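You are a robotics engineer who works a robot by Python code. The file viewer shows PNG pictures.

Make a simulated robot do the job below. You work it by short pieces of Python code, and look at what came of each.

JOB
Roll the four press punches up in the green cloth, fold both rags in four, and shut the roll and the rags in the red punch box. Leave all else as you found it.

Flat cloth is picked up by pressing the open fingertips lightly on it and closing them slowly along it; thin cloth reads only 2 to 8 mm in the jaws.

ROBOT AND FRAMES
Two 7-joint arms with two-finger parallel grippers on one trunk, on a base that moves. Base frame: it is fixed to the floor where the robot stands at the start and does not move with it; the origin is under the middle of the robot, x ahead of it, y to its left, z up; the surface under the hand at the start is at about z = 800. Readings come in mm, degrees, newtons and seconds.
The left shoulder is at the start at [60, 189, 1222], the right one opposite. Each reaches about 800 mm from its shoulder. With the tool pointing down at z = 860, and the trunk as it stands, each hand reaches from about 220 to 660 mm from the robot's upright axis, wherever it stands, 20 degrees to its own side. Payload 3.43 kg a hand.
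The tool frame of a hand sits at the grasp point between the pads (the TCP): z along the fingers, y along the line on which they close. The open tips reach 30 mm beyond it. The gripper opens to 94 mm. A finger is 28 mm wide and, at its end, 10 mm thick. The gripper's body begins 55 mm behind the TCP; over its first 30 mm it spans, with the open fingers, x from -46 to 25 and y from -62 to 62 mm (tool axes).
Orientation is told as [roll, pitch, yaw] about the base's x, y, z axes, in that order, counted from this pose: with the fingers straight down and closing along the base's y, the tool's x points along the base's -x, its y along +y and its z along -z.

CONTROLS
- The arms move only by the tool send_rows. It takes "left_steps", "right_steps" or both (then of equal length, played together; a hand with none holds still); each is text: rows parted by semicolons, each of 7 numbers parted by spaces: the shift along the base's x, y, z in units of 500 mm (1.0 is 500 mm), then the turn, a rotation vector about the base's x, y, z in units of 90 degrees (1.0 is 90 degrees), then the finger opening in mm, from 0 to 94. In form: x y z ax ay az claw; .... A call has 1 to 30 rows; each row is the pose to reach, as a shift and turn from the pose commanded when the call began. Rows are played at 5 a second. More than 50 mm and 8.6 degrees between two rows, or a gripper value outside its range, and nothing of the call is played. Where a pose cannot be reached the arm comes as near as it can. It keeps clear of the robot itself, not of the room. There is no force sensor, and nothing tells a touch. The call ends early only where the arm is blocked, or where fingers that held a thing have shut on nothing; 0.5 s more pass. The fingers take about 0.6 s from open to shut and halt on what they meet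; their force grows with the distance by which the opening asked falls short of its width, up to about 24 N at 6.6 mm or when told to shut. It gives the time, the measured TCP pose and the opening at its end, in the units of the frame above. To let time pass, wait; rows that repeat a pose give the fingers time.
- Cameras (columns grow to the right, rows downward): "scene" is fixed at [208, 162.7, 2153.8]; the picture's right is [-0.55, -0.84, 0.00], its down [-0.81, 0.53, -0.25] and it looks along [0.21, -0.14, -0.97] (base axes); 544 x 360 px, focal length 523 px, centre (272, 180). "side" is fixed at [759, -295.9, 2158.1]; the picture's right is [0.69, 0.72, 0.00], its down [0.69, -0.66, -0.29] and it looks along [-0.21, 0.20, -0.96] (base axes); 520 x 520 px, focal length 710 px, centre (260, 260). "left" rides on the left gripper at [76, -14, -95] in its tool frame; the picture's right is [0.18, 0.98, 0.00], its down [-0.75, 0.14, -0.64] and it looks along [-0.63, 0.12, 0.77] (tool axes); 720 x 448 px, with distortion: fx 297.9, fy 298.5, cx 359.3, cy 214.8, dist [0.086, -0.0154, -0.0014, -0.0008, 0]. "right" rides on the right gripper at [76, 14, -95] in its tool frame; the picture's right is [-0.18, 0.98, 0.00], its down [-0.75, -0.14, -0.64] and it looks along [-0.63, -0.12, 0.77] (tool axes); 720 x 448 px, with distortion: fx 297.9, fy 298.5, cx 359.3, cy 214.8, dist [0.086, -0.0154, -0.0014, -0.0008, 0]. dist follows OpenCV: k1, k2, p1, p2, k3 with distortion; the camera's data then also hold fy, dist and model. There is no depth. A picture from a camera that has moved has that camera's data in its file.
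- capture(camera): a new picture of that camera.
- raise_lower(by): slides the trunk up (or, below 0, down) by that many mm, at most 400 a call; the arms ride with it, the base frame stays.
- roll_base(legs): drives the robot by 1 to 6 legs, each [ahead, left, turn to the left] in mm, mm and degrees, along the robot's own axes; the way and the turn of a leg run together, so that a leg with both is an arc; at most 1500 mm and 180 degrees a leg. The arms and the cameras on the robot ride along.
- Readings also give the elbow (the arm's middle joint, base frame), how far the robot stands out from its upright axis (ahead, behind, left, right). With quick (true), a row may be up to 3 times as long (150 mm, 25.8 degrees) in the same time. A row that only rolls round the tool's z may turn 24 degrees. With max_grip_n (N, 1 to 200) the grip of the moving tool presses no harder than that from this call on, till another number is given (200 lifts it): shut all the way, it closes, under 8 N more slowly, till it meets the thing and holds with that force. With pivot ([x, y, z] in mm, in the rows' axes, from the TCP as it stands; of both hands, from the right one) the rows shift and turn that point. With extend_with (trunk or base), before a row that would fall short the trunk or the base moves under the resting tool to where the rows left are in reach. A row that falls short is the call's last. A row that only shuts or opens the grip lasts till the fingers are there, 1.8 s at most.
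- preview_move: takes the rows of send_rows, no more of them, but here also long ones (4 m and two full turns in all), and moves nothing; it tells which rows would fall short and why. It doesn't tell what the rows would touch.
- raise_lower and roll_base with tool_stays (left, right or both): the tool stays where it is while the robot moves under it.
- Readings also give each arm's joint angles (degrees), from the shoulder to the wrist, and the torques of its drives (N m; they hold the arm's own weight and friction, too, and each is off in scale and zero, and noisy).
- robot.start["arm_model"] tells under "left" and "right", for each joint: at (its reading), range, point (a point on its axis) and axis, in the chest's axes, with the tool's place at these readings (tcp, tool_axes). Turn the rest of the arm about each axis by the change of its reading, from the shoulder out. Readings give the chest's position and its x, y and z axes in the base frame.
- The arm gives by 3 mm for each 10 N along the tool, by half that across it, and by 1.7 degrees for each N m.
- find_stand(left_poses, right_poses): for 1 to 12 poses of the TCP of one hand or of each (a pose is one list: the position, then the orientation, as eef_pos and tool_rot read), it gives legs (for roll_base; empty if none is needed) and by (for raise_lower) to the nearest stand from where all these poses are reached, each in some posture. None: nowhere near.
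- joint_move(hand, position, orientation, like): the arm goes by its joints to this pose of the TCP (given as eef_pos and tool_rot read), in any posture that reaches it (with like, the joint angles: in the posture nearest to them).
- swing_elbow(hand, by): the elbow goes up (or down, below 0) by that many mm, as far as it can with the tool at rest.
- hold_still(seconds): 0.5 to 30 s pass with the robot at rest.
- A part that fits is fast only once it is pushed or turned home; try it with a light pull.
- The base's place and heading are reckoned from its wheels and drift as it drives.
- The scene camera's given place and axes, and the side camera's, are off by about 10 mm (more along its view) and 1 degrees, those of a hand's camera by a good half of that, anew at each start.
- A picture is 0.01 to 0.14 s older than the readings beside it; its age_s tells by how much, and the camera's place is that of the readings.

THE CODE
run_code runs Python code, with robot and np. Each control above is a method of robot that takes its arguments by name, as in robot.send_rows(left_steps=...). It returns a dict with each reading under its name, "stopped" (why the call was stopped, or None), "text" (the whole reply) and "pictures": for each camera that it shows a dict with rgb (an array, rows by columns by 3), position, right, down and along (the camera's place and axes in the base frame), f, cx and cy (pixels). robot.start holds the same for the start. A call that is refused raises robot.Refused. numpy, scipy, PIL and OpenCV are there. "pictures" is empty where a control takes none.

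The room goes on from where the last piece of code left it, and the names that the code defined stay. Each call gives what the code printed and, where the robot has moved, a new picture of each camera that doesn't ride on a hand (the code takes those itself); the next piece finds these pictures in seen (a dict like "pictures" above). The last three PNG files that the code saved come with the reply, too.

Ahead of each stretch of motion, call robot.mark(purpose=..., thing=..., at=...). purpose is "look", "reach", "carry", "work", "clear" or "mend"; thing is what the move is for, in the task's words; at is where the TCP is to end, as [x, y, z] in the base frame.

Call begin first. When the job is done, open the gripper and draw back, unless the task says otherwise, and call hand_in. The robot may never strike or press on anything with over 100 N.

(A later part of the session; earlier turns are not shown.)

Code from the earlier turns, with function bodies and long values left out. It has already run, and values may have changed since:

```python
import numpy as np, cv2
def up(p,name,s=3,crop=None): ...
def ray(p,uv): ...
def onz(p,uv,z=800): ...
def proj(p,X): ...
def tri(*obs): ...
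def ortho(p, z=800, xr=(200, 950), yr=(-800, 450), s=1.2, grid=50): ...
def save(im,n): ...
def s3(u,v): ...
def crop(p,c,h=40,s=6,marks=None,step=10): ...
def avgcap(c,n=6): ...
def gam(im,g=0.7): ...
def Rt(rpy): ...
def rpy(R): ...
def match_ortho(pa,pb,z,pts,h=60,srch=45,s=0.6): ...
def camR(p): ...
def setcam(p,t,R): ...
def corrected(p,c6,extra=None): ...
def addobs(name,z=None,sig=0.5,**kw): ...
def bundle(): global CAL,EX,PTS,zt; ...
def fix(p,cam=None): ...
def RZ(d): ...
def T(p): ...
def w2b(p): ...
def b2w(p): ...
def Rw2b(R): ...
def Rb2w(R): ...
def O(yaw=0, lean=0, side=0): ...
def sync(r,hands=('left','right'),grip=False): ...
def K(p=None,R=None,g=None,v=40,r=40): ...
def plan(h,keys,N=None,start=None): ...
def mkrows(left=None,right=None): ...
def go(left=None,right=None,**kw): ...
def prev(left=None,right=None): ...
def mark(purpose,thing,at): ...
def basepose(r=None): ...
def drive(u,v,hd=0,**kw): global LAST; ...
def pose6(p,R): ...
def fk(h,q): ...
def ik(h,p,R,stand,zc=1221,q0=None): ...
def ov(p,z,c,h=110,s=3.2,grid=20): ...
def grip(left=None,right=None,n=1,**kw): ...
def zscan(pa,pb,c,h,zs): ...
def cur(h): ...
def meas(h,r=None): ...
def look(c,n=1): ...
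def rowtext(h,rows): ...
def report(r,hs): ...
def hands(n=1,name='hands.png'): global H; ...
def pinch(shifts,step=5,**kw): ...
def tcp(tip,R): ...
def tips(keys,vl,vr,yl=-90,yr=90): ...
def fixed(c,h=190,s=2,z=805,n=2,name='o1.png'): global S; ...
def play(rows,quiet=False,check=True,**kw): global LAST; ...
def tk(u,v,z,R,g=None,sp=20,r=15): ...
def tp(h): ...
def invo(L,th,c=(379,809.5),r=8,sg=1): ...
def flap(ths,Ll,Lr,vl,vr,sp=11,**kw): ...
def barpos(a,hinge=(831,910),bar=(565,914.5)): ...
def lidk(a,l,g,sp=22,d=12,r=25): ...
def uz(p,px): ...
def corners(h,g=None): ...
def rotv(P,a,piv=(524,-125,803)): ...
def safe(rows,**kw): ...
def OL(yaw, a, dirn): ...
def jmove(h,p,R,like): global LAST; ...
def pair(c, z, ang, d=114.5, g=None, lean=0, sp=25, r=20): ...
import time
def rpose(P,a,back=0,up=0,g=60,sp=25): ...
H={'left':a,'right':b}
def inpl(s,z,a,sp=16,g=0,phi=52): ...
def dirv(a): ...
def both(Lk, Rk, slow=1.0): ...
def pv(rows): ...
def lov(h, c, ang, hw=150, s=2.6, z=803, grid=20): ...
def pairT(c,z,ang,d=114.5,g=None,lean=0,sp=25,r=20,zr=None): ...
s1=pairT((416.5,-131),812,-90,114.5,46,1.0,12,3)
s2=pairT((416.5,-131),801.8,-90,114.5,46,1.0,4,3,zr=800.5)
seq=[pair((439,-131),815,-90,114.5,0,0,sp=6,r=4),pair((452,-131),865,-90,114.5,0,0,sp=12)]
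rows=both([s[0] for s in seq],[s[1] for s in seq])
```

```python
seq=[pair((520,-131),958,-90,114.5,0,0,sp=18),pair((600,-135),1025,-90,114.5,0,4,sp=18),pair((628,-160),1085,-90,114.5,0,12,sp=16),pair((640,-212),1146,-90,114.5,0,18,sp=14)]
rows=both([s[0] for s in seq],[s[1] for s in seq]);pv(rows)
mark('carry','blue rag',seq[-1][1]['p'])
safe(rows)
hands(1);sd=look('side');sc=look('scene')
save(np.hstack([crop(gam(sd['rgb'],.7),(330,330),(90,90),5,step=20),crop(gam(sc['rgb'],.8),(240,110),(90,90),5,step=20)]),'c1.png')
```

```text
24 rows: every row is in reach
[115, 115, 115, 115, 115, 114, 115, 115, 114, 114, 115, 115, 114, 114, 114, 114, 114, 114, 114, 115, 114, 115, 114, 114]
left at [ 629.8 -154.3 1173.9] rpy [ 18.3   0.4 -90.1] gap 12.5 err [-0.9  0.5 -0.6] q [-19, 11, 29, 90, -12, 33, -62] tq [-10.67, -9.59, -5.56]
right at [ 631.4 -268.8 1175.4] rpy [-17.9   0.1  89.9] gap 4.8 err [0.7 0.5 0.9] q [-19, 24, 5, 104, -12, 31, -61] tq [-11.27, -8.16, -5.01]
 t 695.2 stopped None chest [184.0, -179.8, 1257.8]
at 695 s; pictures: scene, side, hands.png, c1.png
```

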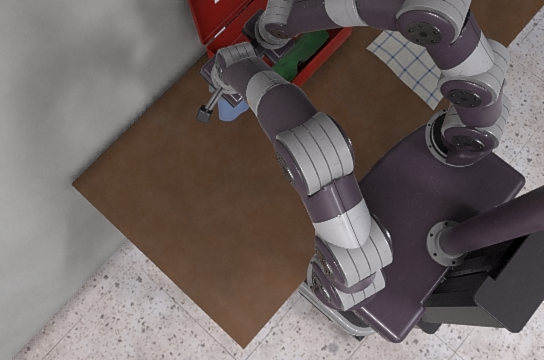

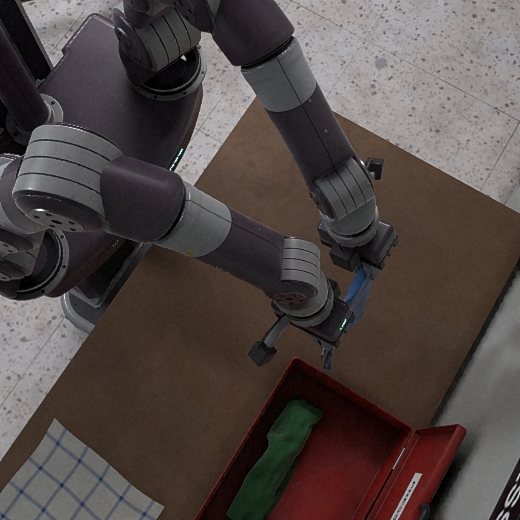

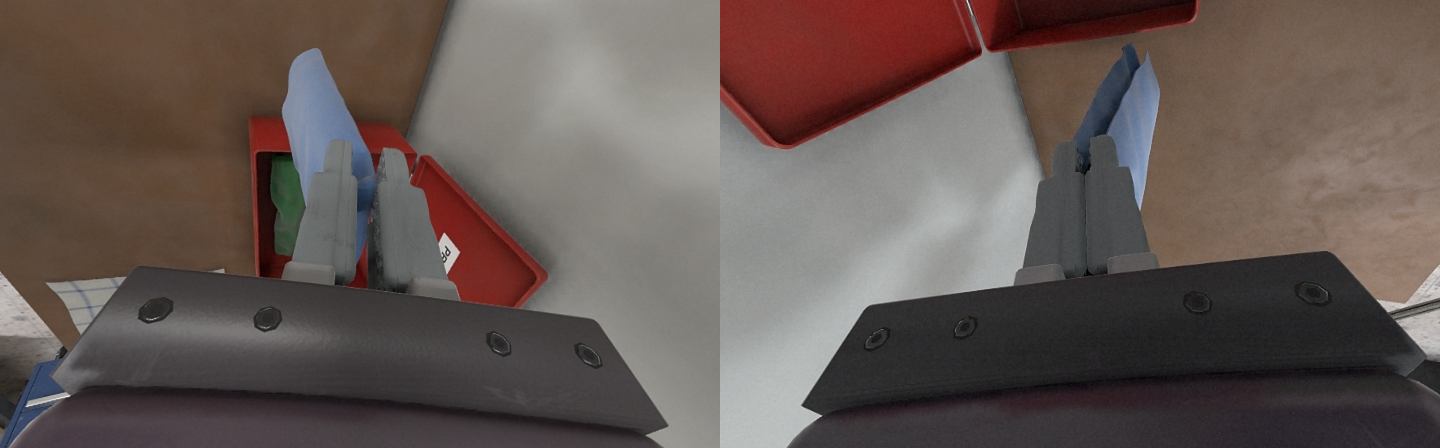

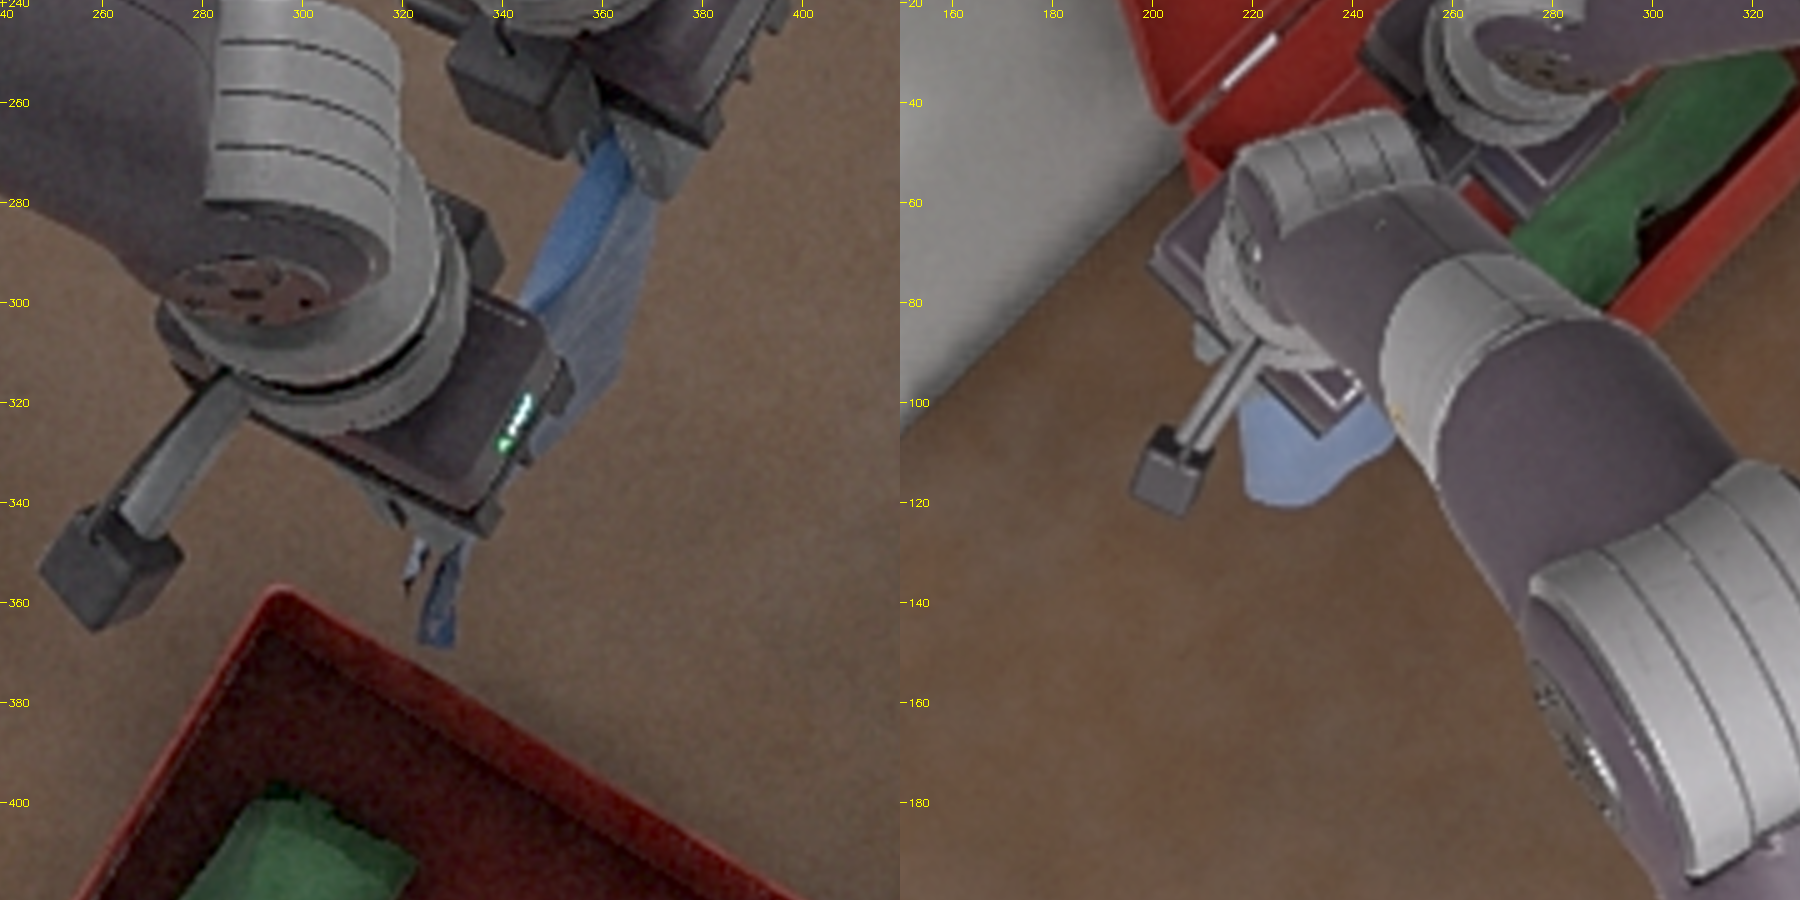

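```python
hands(1);L=H['left'];R_=H['right'];sd=look('side');sc=look('scene')
save(np.hstack([crop(gam(L['rgb'],.8),(320,90),(60,60),5,step=10),crop(gam(R_['rgb'],.7),(410,85),(60,60),5,step=10),crop(gam(sd['rgb'],.7),(345,335),(40,40),7.5,step=10)]),'c1.png')
print(tri((R_,(428,53)),(sd,(321,358))),tri((R_,(408,44)),(sd,(327,368))),tri((L,(314,48)),(sd,(364,316))),tri((L,(314,48)),(sc,(221,119))))
save(np.hstack([ortho(L,908,(520,920),(-660,-220),2,20),ortho(R_,908,(520,920),(-660,-220),2,20)]),'o1.png')
```

```text
(array([ 636.7, -271.1,  980.9]), [1.9, 1.9]) (array([ 653. , -280.1,  981.8]), [1.7, 1.7]) (array([ 662. , -155.8,  922.9]), [0.1, 0.1]) (array([ 678.2, -170.9,  849.3]), [1.8, 1.8])
at 695 s; pictures: hands.png, c1.png, o1.png
```

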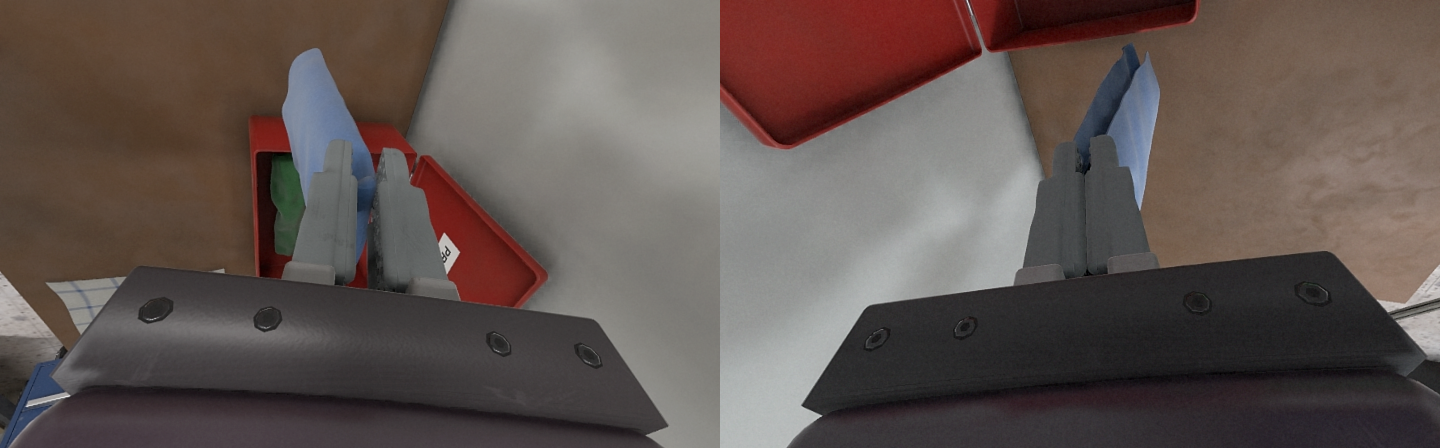

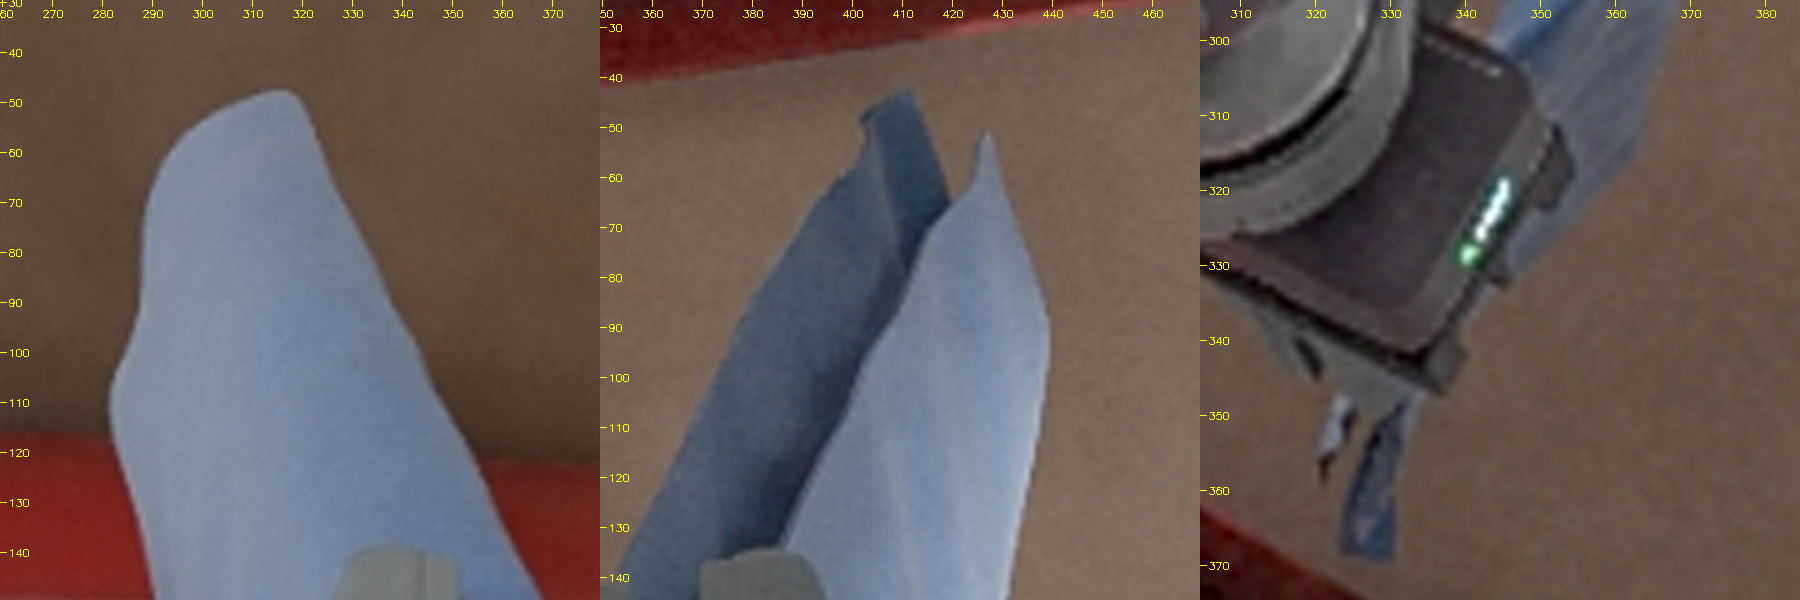

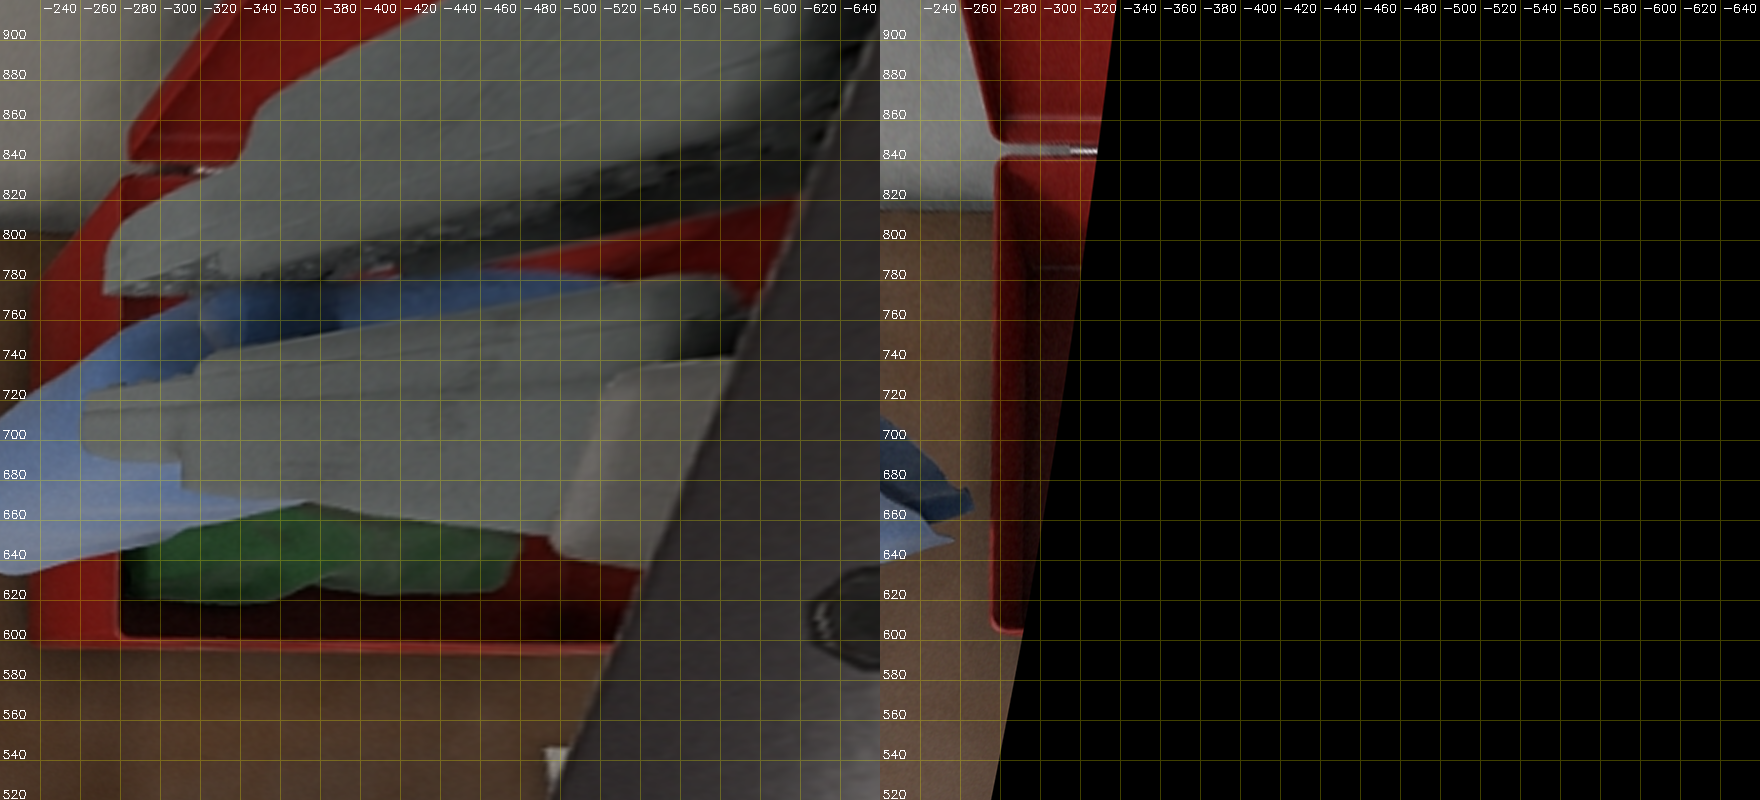

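```python
mark('carry','blue rag',[645,-435,1175])
drive(150,-380)
hands(2);L=H['left'];R_=H['right'];fixed((720,-440),h=220,s=2,z=908,n=1,name='o2.png')
save(np.hstack([ortho(L,908,(520,920),(-660,-220),2,20),ortho(R_,908,(520,920),(-660,-220),2,20)]),'o1.png')
```

```text
base (array([ 151.5, -378.3]), np.float64(-0.34999999999999964)) None
left at [ 644.4 -326.6 1173.7] rpy [ 18.2   0.5 -90.5] gap 12.5 err [0. 0. 0.] q [-20, 11, 29, 90, -12, 33, -62] tq [-11.73, -9.71, -5.69]
right at [ 645.2 -441.  1175.2] rpy [-17.9   0.1  89.5] gap 4.8 err [0. 0. 0.] q [-19, 24, 5, 104, -12, 31, -61] tq [-11.62, -8.3, -4.94]
 t 697.2 stopped None chest [241.7, -339.3, 1258.0]
at 698 s; pictures: scene, side, hands.png, o2.png, o1.png
```

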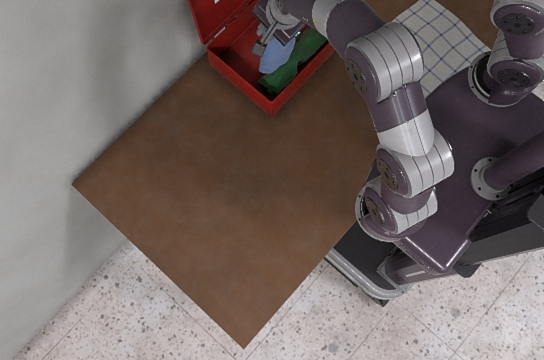

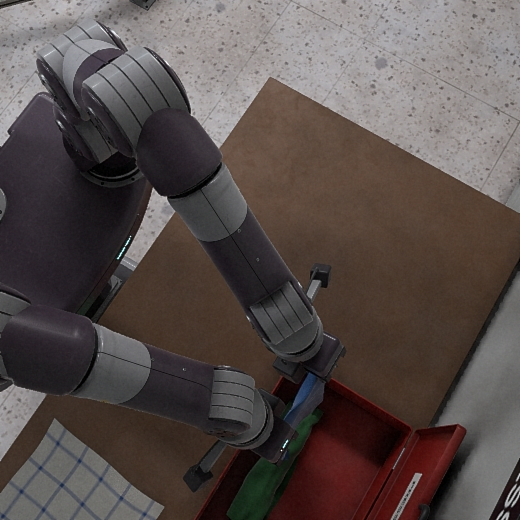

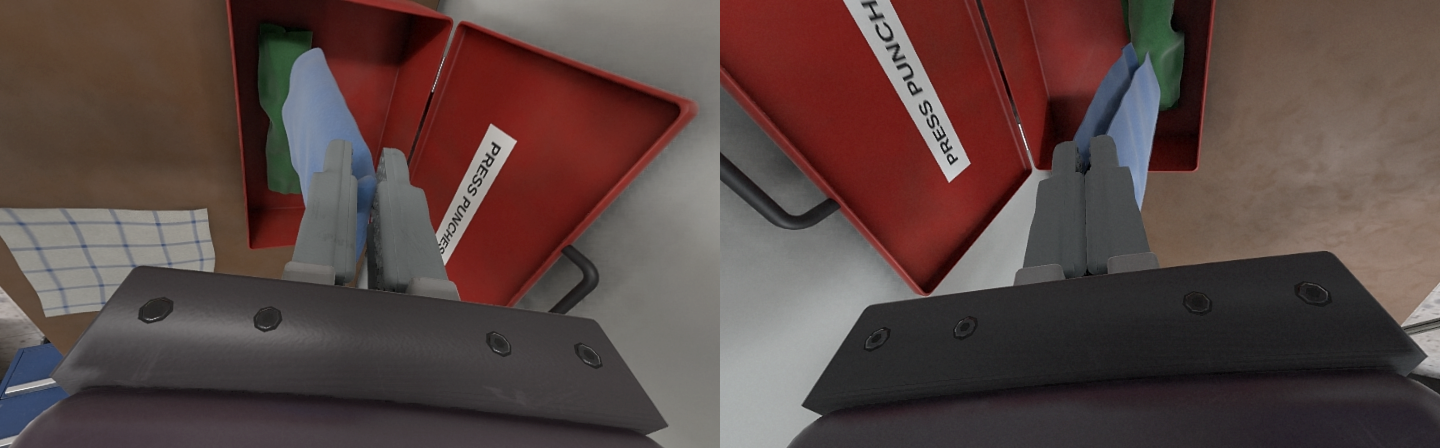

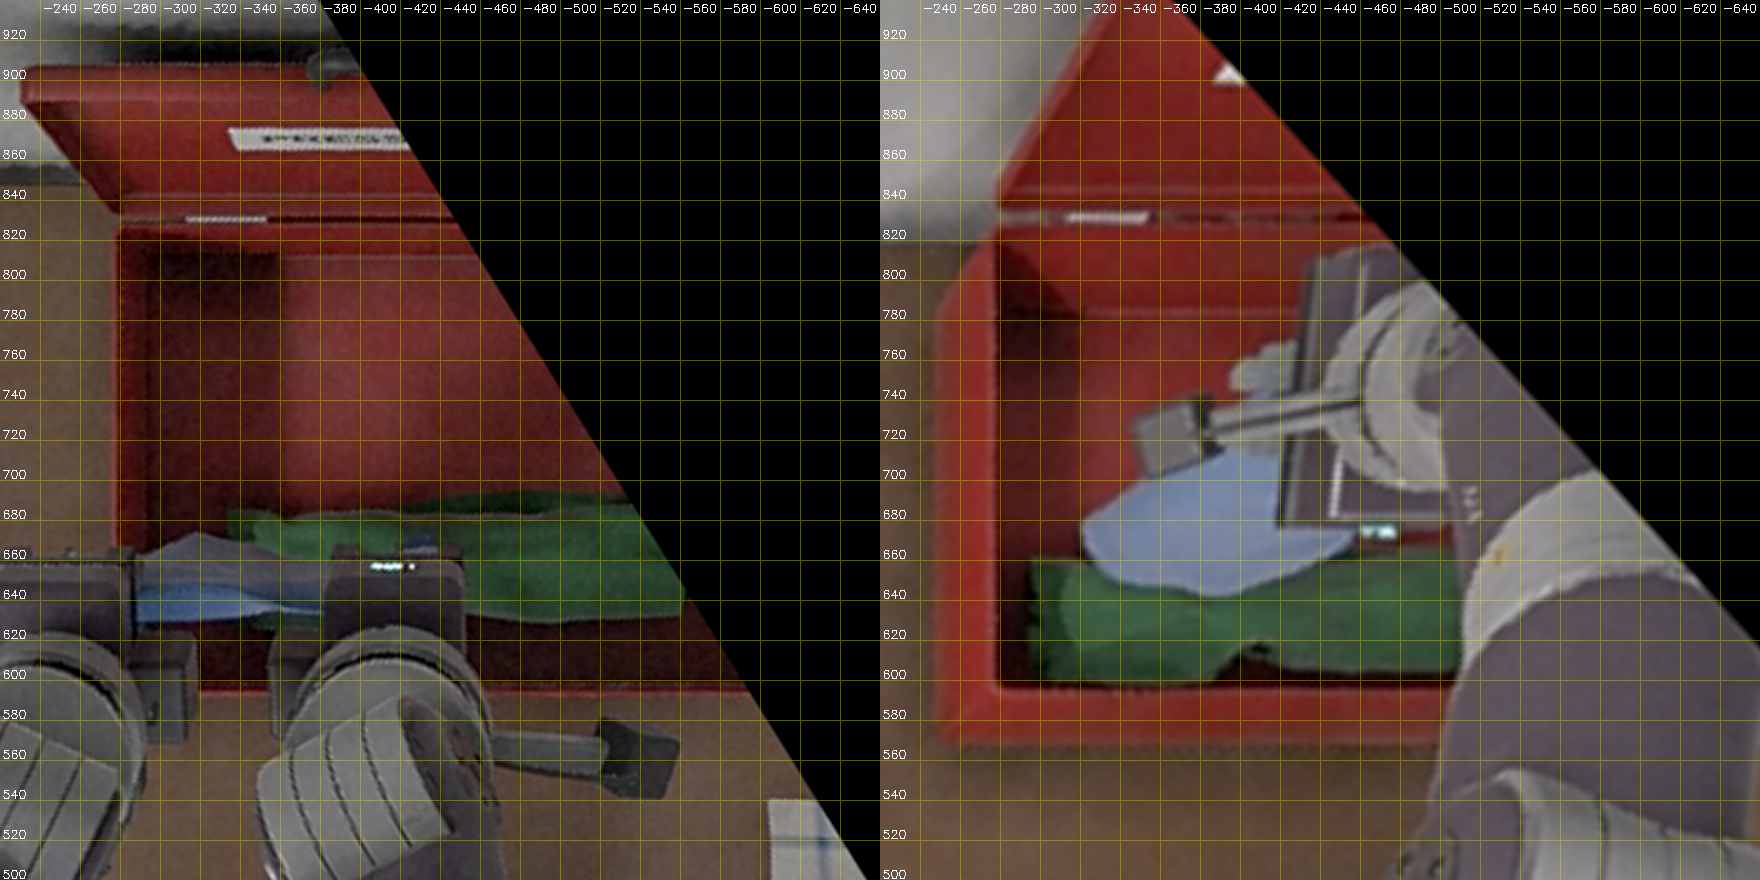

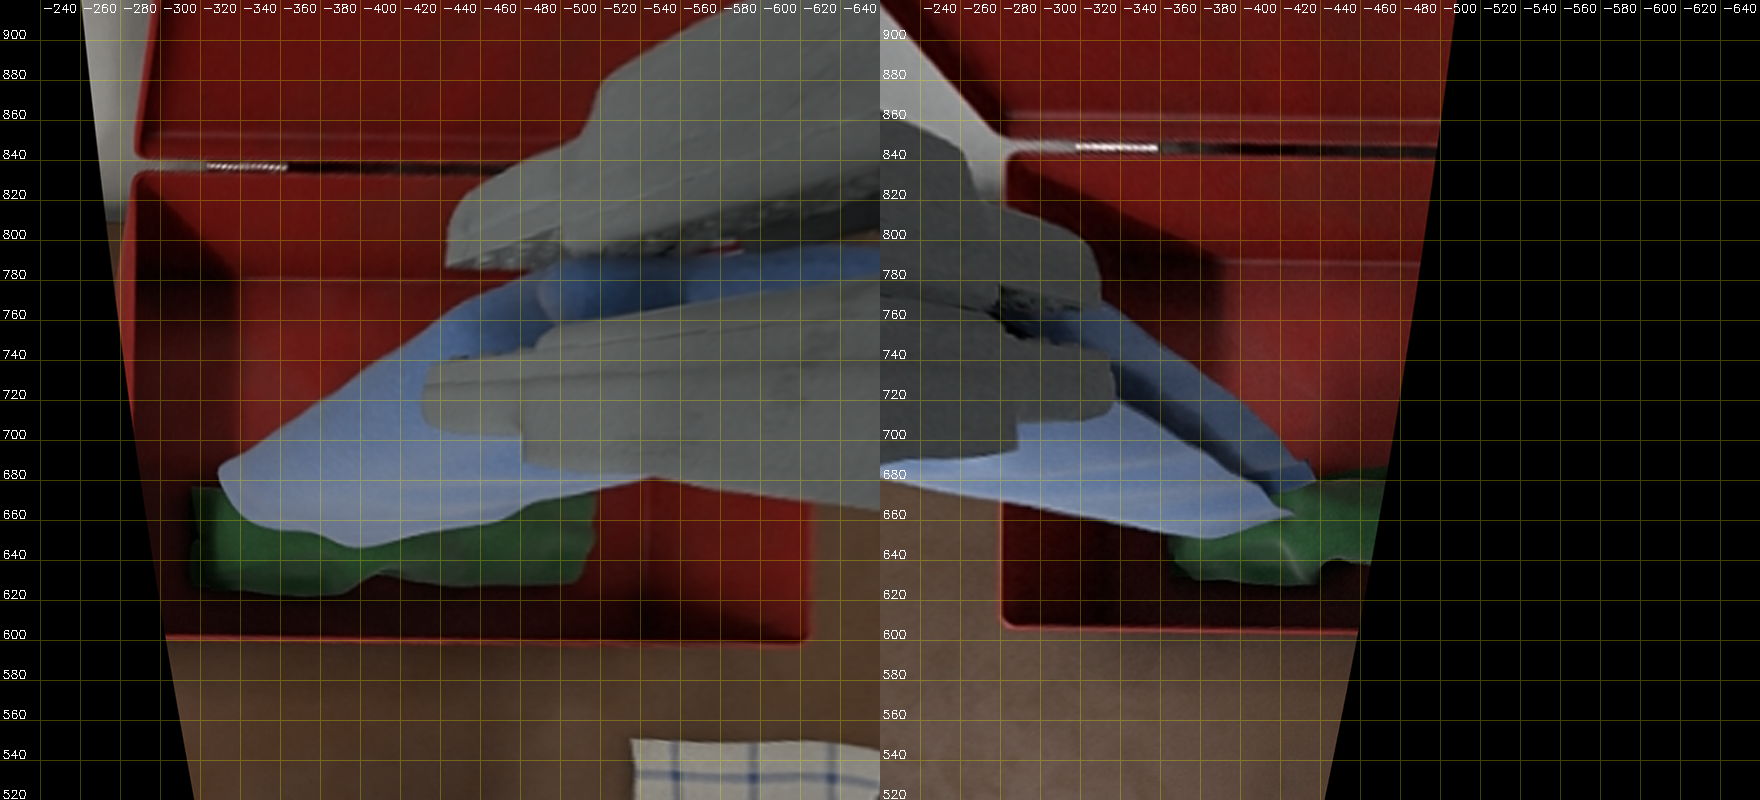

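```python
vS=-386
def PS(u,z,l,g=0,sp=14,r=15,v=None): return pair((u,vS if v is None else v),z,-90,114.5,g,l,sp,r)
def bothp(seq,**k): return both([s[0] for s in seq],[s[1] for s in seq],**k)
seqA=[PS(690,1100,19,sp=16),PS(700,1030,20,sp=13,r=8),PS(722,1010,20,sp=10),PS(803,932,21,sp=13)]
seqB=[PS(800,890,20,sp=11),PS(776,850,16,sp=11),PS(746,822,12,sp=9)]
pv(bothp(seqA+seqB))
mark('carry','blue rag',seqA[-1][1]['p'])
safe(bothp(seqA))
hands(1);L=H['left'];R_=H['right']
save(np.hstack([ortho(L,806,(600,900),(-560,-260),3,20),ortho(R_,806,(600,900),(-560,-260),3,20)]),'o1.png')
```

```text
34 rows: every row is in reach
[115, 115, 115, 115, 114, 114, 114, 114, 114, 114, 114, 115, 114, 114, 114, 114, 114, 114, 114, 114, 114, 114, 114, 114, 114, 114, 114, 114, 114, 114, 114, 114, 114, 114]
left at [ 791.8 -326.4  960.1] rpy [ 21.   -0.3 -90. ] gap 12.5 err [-0.5  2.4  0.1] q [-14, 62, 21, 51, -12, 26, -66] tq [-18.05, -10.47, -5.29]
right at [ 792.2 -441.1  960.1] rpy [-21.1   0.1  89.9] gap 4.8 err [-0.   2.1  0.1] q [-14, 71, 4, 62, -13, 24, -65] tq [-17.32, -9.8, -4.75]
 t 703.1 stopped None chest [242.8, -337.3, 1258.0]
at 703 s; pictures: scene, side, hands.png, o1.png
```

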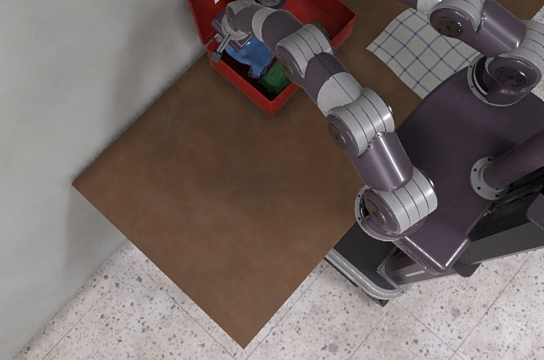

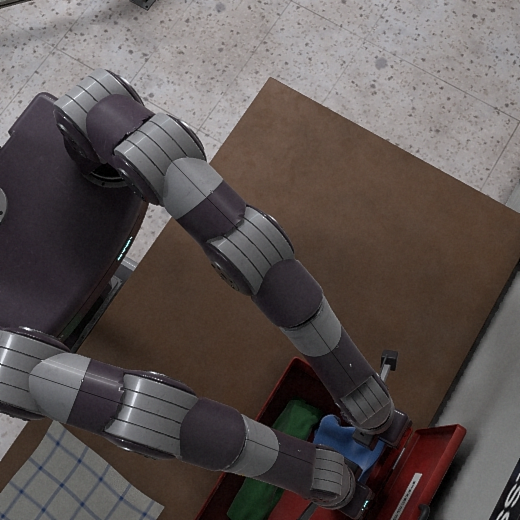

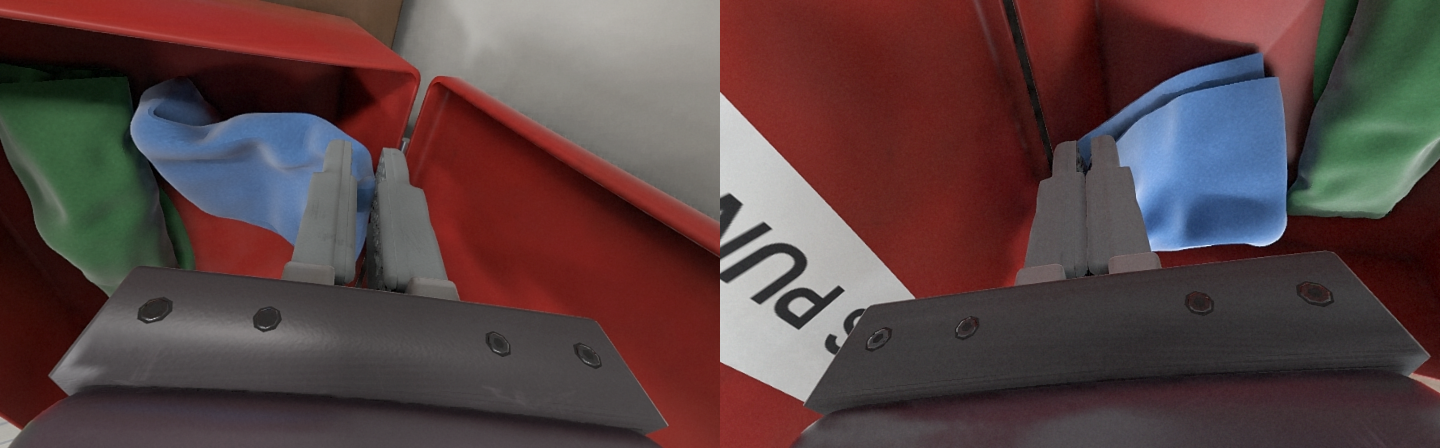

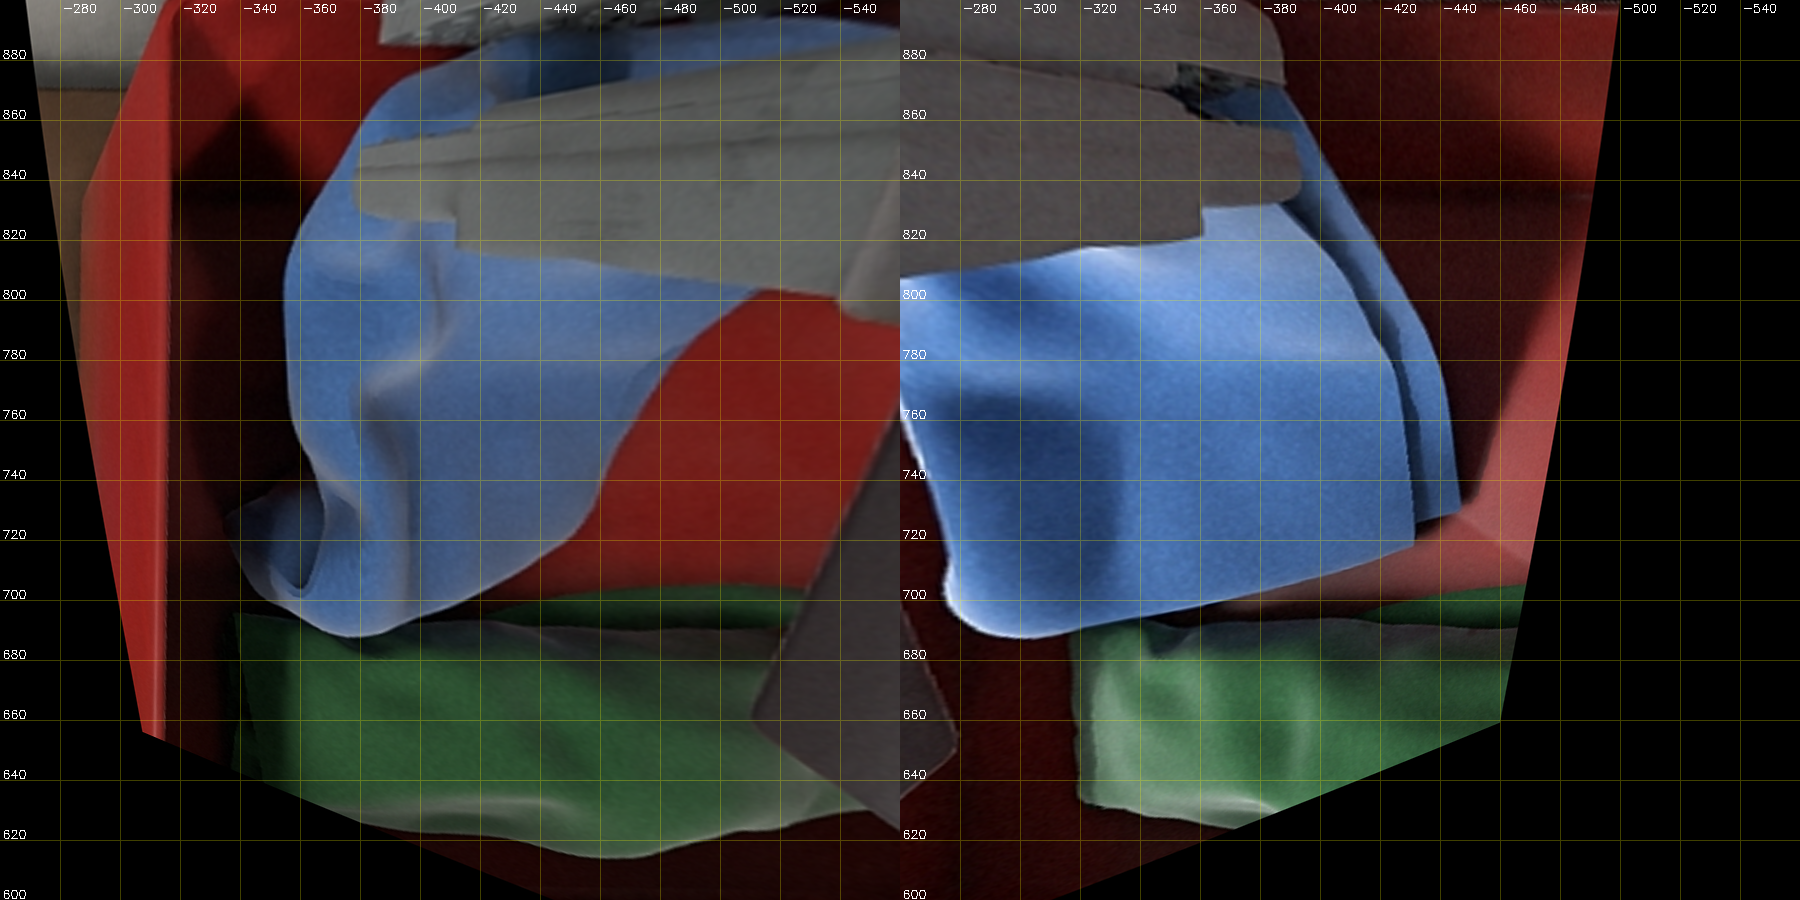

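```python
seq=[PS(760,1000,17,sp=14),PS(715,1062,13,sp=14),PS(692,1078,12,sp=10)]
rows=bothp(seq);pv(rows)
mark('mend','blue rag',seq[-1][1]['p'])
safe(rows)
time.sleep(1.5)
hands(1);L=H['left'];R_=H['right'];sd=look('side');sc=look('scene')
save(np.hstack([crop(gam(L['rgb'],.8),(320,110),(80,90),4,step=10),crop(gam(R_['rgb'],.7),(410,110),(70,90),4,step=10),crop(gam(sc['rgb'],.7),(265,50),(40,45),8,step=10)]),'c1.png')
```

```text
15 rows: every row is in reach
[114, 114, 114, 114, 114, 114, 114, 114, 114, 114, 114, 114, 114, 114, 114]
left at [ 686.1 -327.3 1107.3] rpy [ 12.1  -0.2 -90. ] gap 12.5 err [ 0.3  1.5 -0. ] q [-17, 28, 26, 78, -6, 36, -68] tq [-13.18, -10.7, -5.66]
right at [ 685.7 -441.4 1107.2] rpy [-12.1   0.2  90. ] gap 4.8 err [-0.   1.9 -0.1] q [-16, 38, 7, 90, -6, 33, -69] tq [-13.26, -9.55, -5.02]
 t 706.6 stopped None chest [241.7, -337.6, 1257.9]
at 709 s; pictures: scene, side, hands.png, c1.png
```

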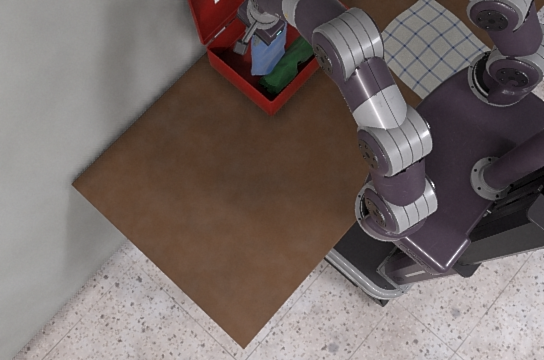

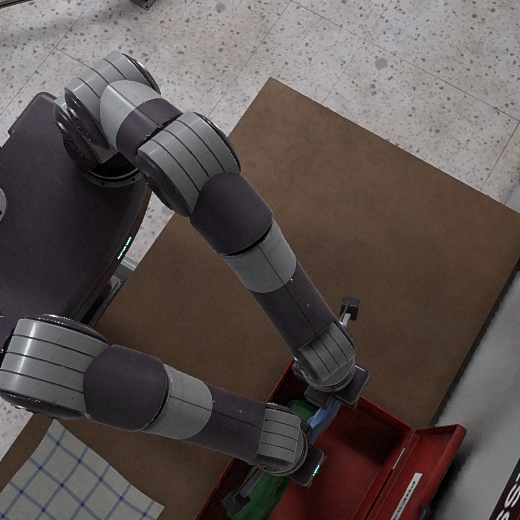

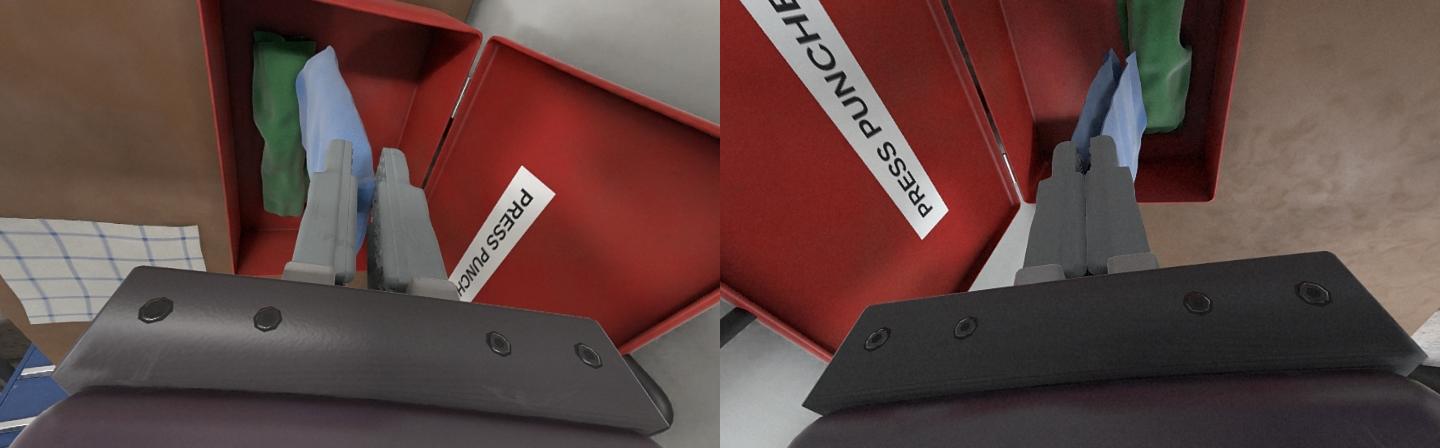

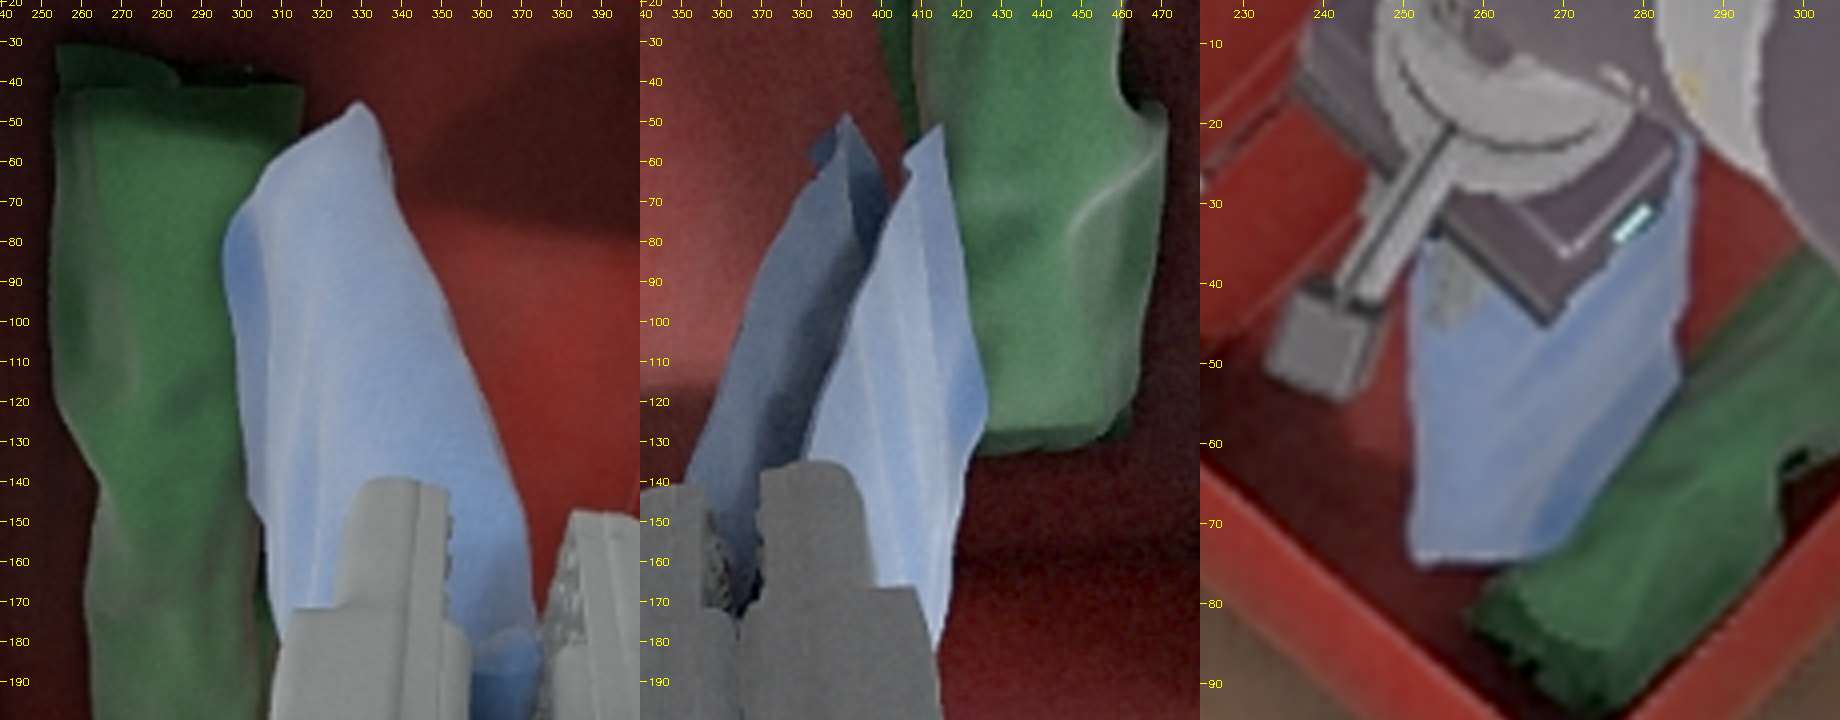

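```python
def sh(p,d): q=dict(p);q['position']=p['position']+np.array([d[0],d[1],0]);return q
sc2=sh(sc,(8,-8));sc3=sh(sc,(12,-4))
print('spine',tri((L,(330,45)),(sc2,(251,75))))
print('hem',tri((R_,(415,51)),(sh(sc,(14,-4)),(284.5,52))))
print('mid',tri((L,(296,82)),(R_,(426,120))))
for z in (830,845,860): print(z,onz(L,(330,45),z).round(),onz(L,(306,62),z).round(),onz(L,(296,82),z).round(),onz(R_,(426,120),z).round(),onz(R_,(415,51),z).round(),onz(R_,(391,48),z).round())
```

```text
spine (array([ 705.9, -321.5,  865.8]), [2.3, 2.3])
hem (array([ 691.5, -433.3,  853.1]), [3.9, 3.9])
mid (array([ 676.9, -364.1,  857.7]), [2.3, 2.3])
830 [ 711. -331.  830.] [ 686. -351.  830.] [ 676. -373.  830.] [ 681. -352.  830.] [ 690. -429.  830.] [ 715. -436.  830.]
845 [ 708. -328.  845.] [ 685. -347.  845.] [ 675. -368.  845.] [ 680. -358.  845.] [ 689. -433.  845.] [ 713. -439.  845.]
860 [ 706. -325.  860.] [ 684. -343.  860.] [ 674. -363.  860.] [ 679. -365.  860.] [ 687. -436.  860.] [ 711. -443.  860.]
at 709 s; pictures: none, as the robot has not moved
```

```python
seq=[PS(655,1072,10,sp=10,r=8),PS(672,1052,10,sp=8,r=10),PS(715,1032,13,sp=10),PS(760,1000,17,sp=11),PS(800,958,21,sp=11)]
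rows=bothp(seq);pv(rows)
mark('carry','blue rag',seq[-1][1]['p'])
safe(rows)
hands(1);L=H['left'];R_=H['right']
save(np.hstack([ortho(L,812,(600,900),(-560,-260),3,20),ortho(R_,812,(600,900),(-560,-260),3,20)]),'o1.png')
```

```text
23 rows: every row is in reach
[115, 115, 114, 114, 114, 115, 114, 114, 114, 114, 114, 114, 114, 114, 114, 114, 114, 115, 114, 114, 114, 114, 114]
left at [ 788.7 -326.9  985.3] rpy [ 21.   -0.1 -89.9] gap 12.5 err [-0.5  1.9 -0.7] q [-14, 58, 22, 54, -12, 26, -65] tq [-17.3, -10.82, -4.99]
right at [ 789.4 -441.6  986. ] rpy [-20.8  -0.1  90.2] gap 4.8 err [ 0.1  1.7 -0. ] q [-14, 66, 6, 64, -11, 25, -67] tq [-17.35, -9.97, -4.79]
 t 713.7 stopped None chest [242.8, -337.4, 1258.0]
at 714 s; pictures: scene, side, hands.png, o1.png
```

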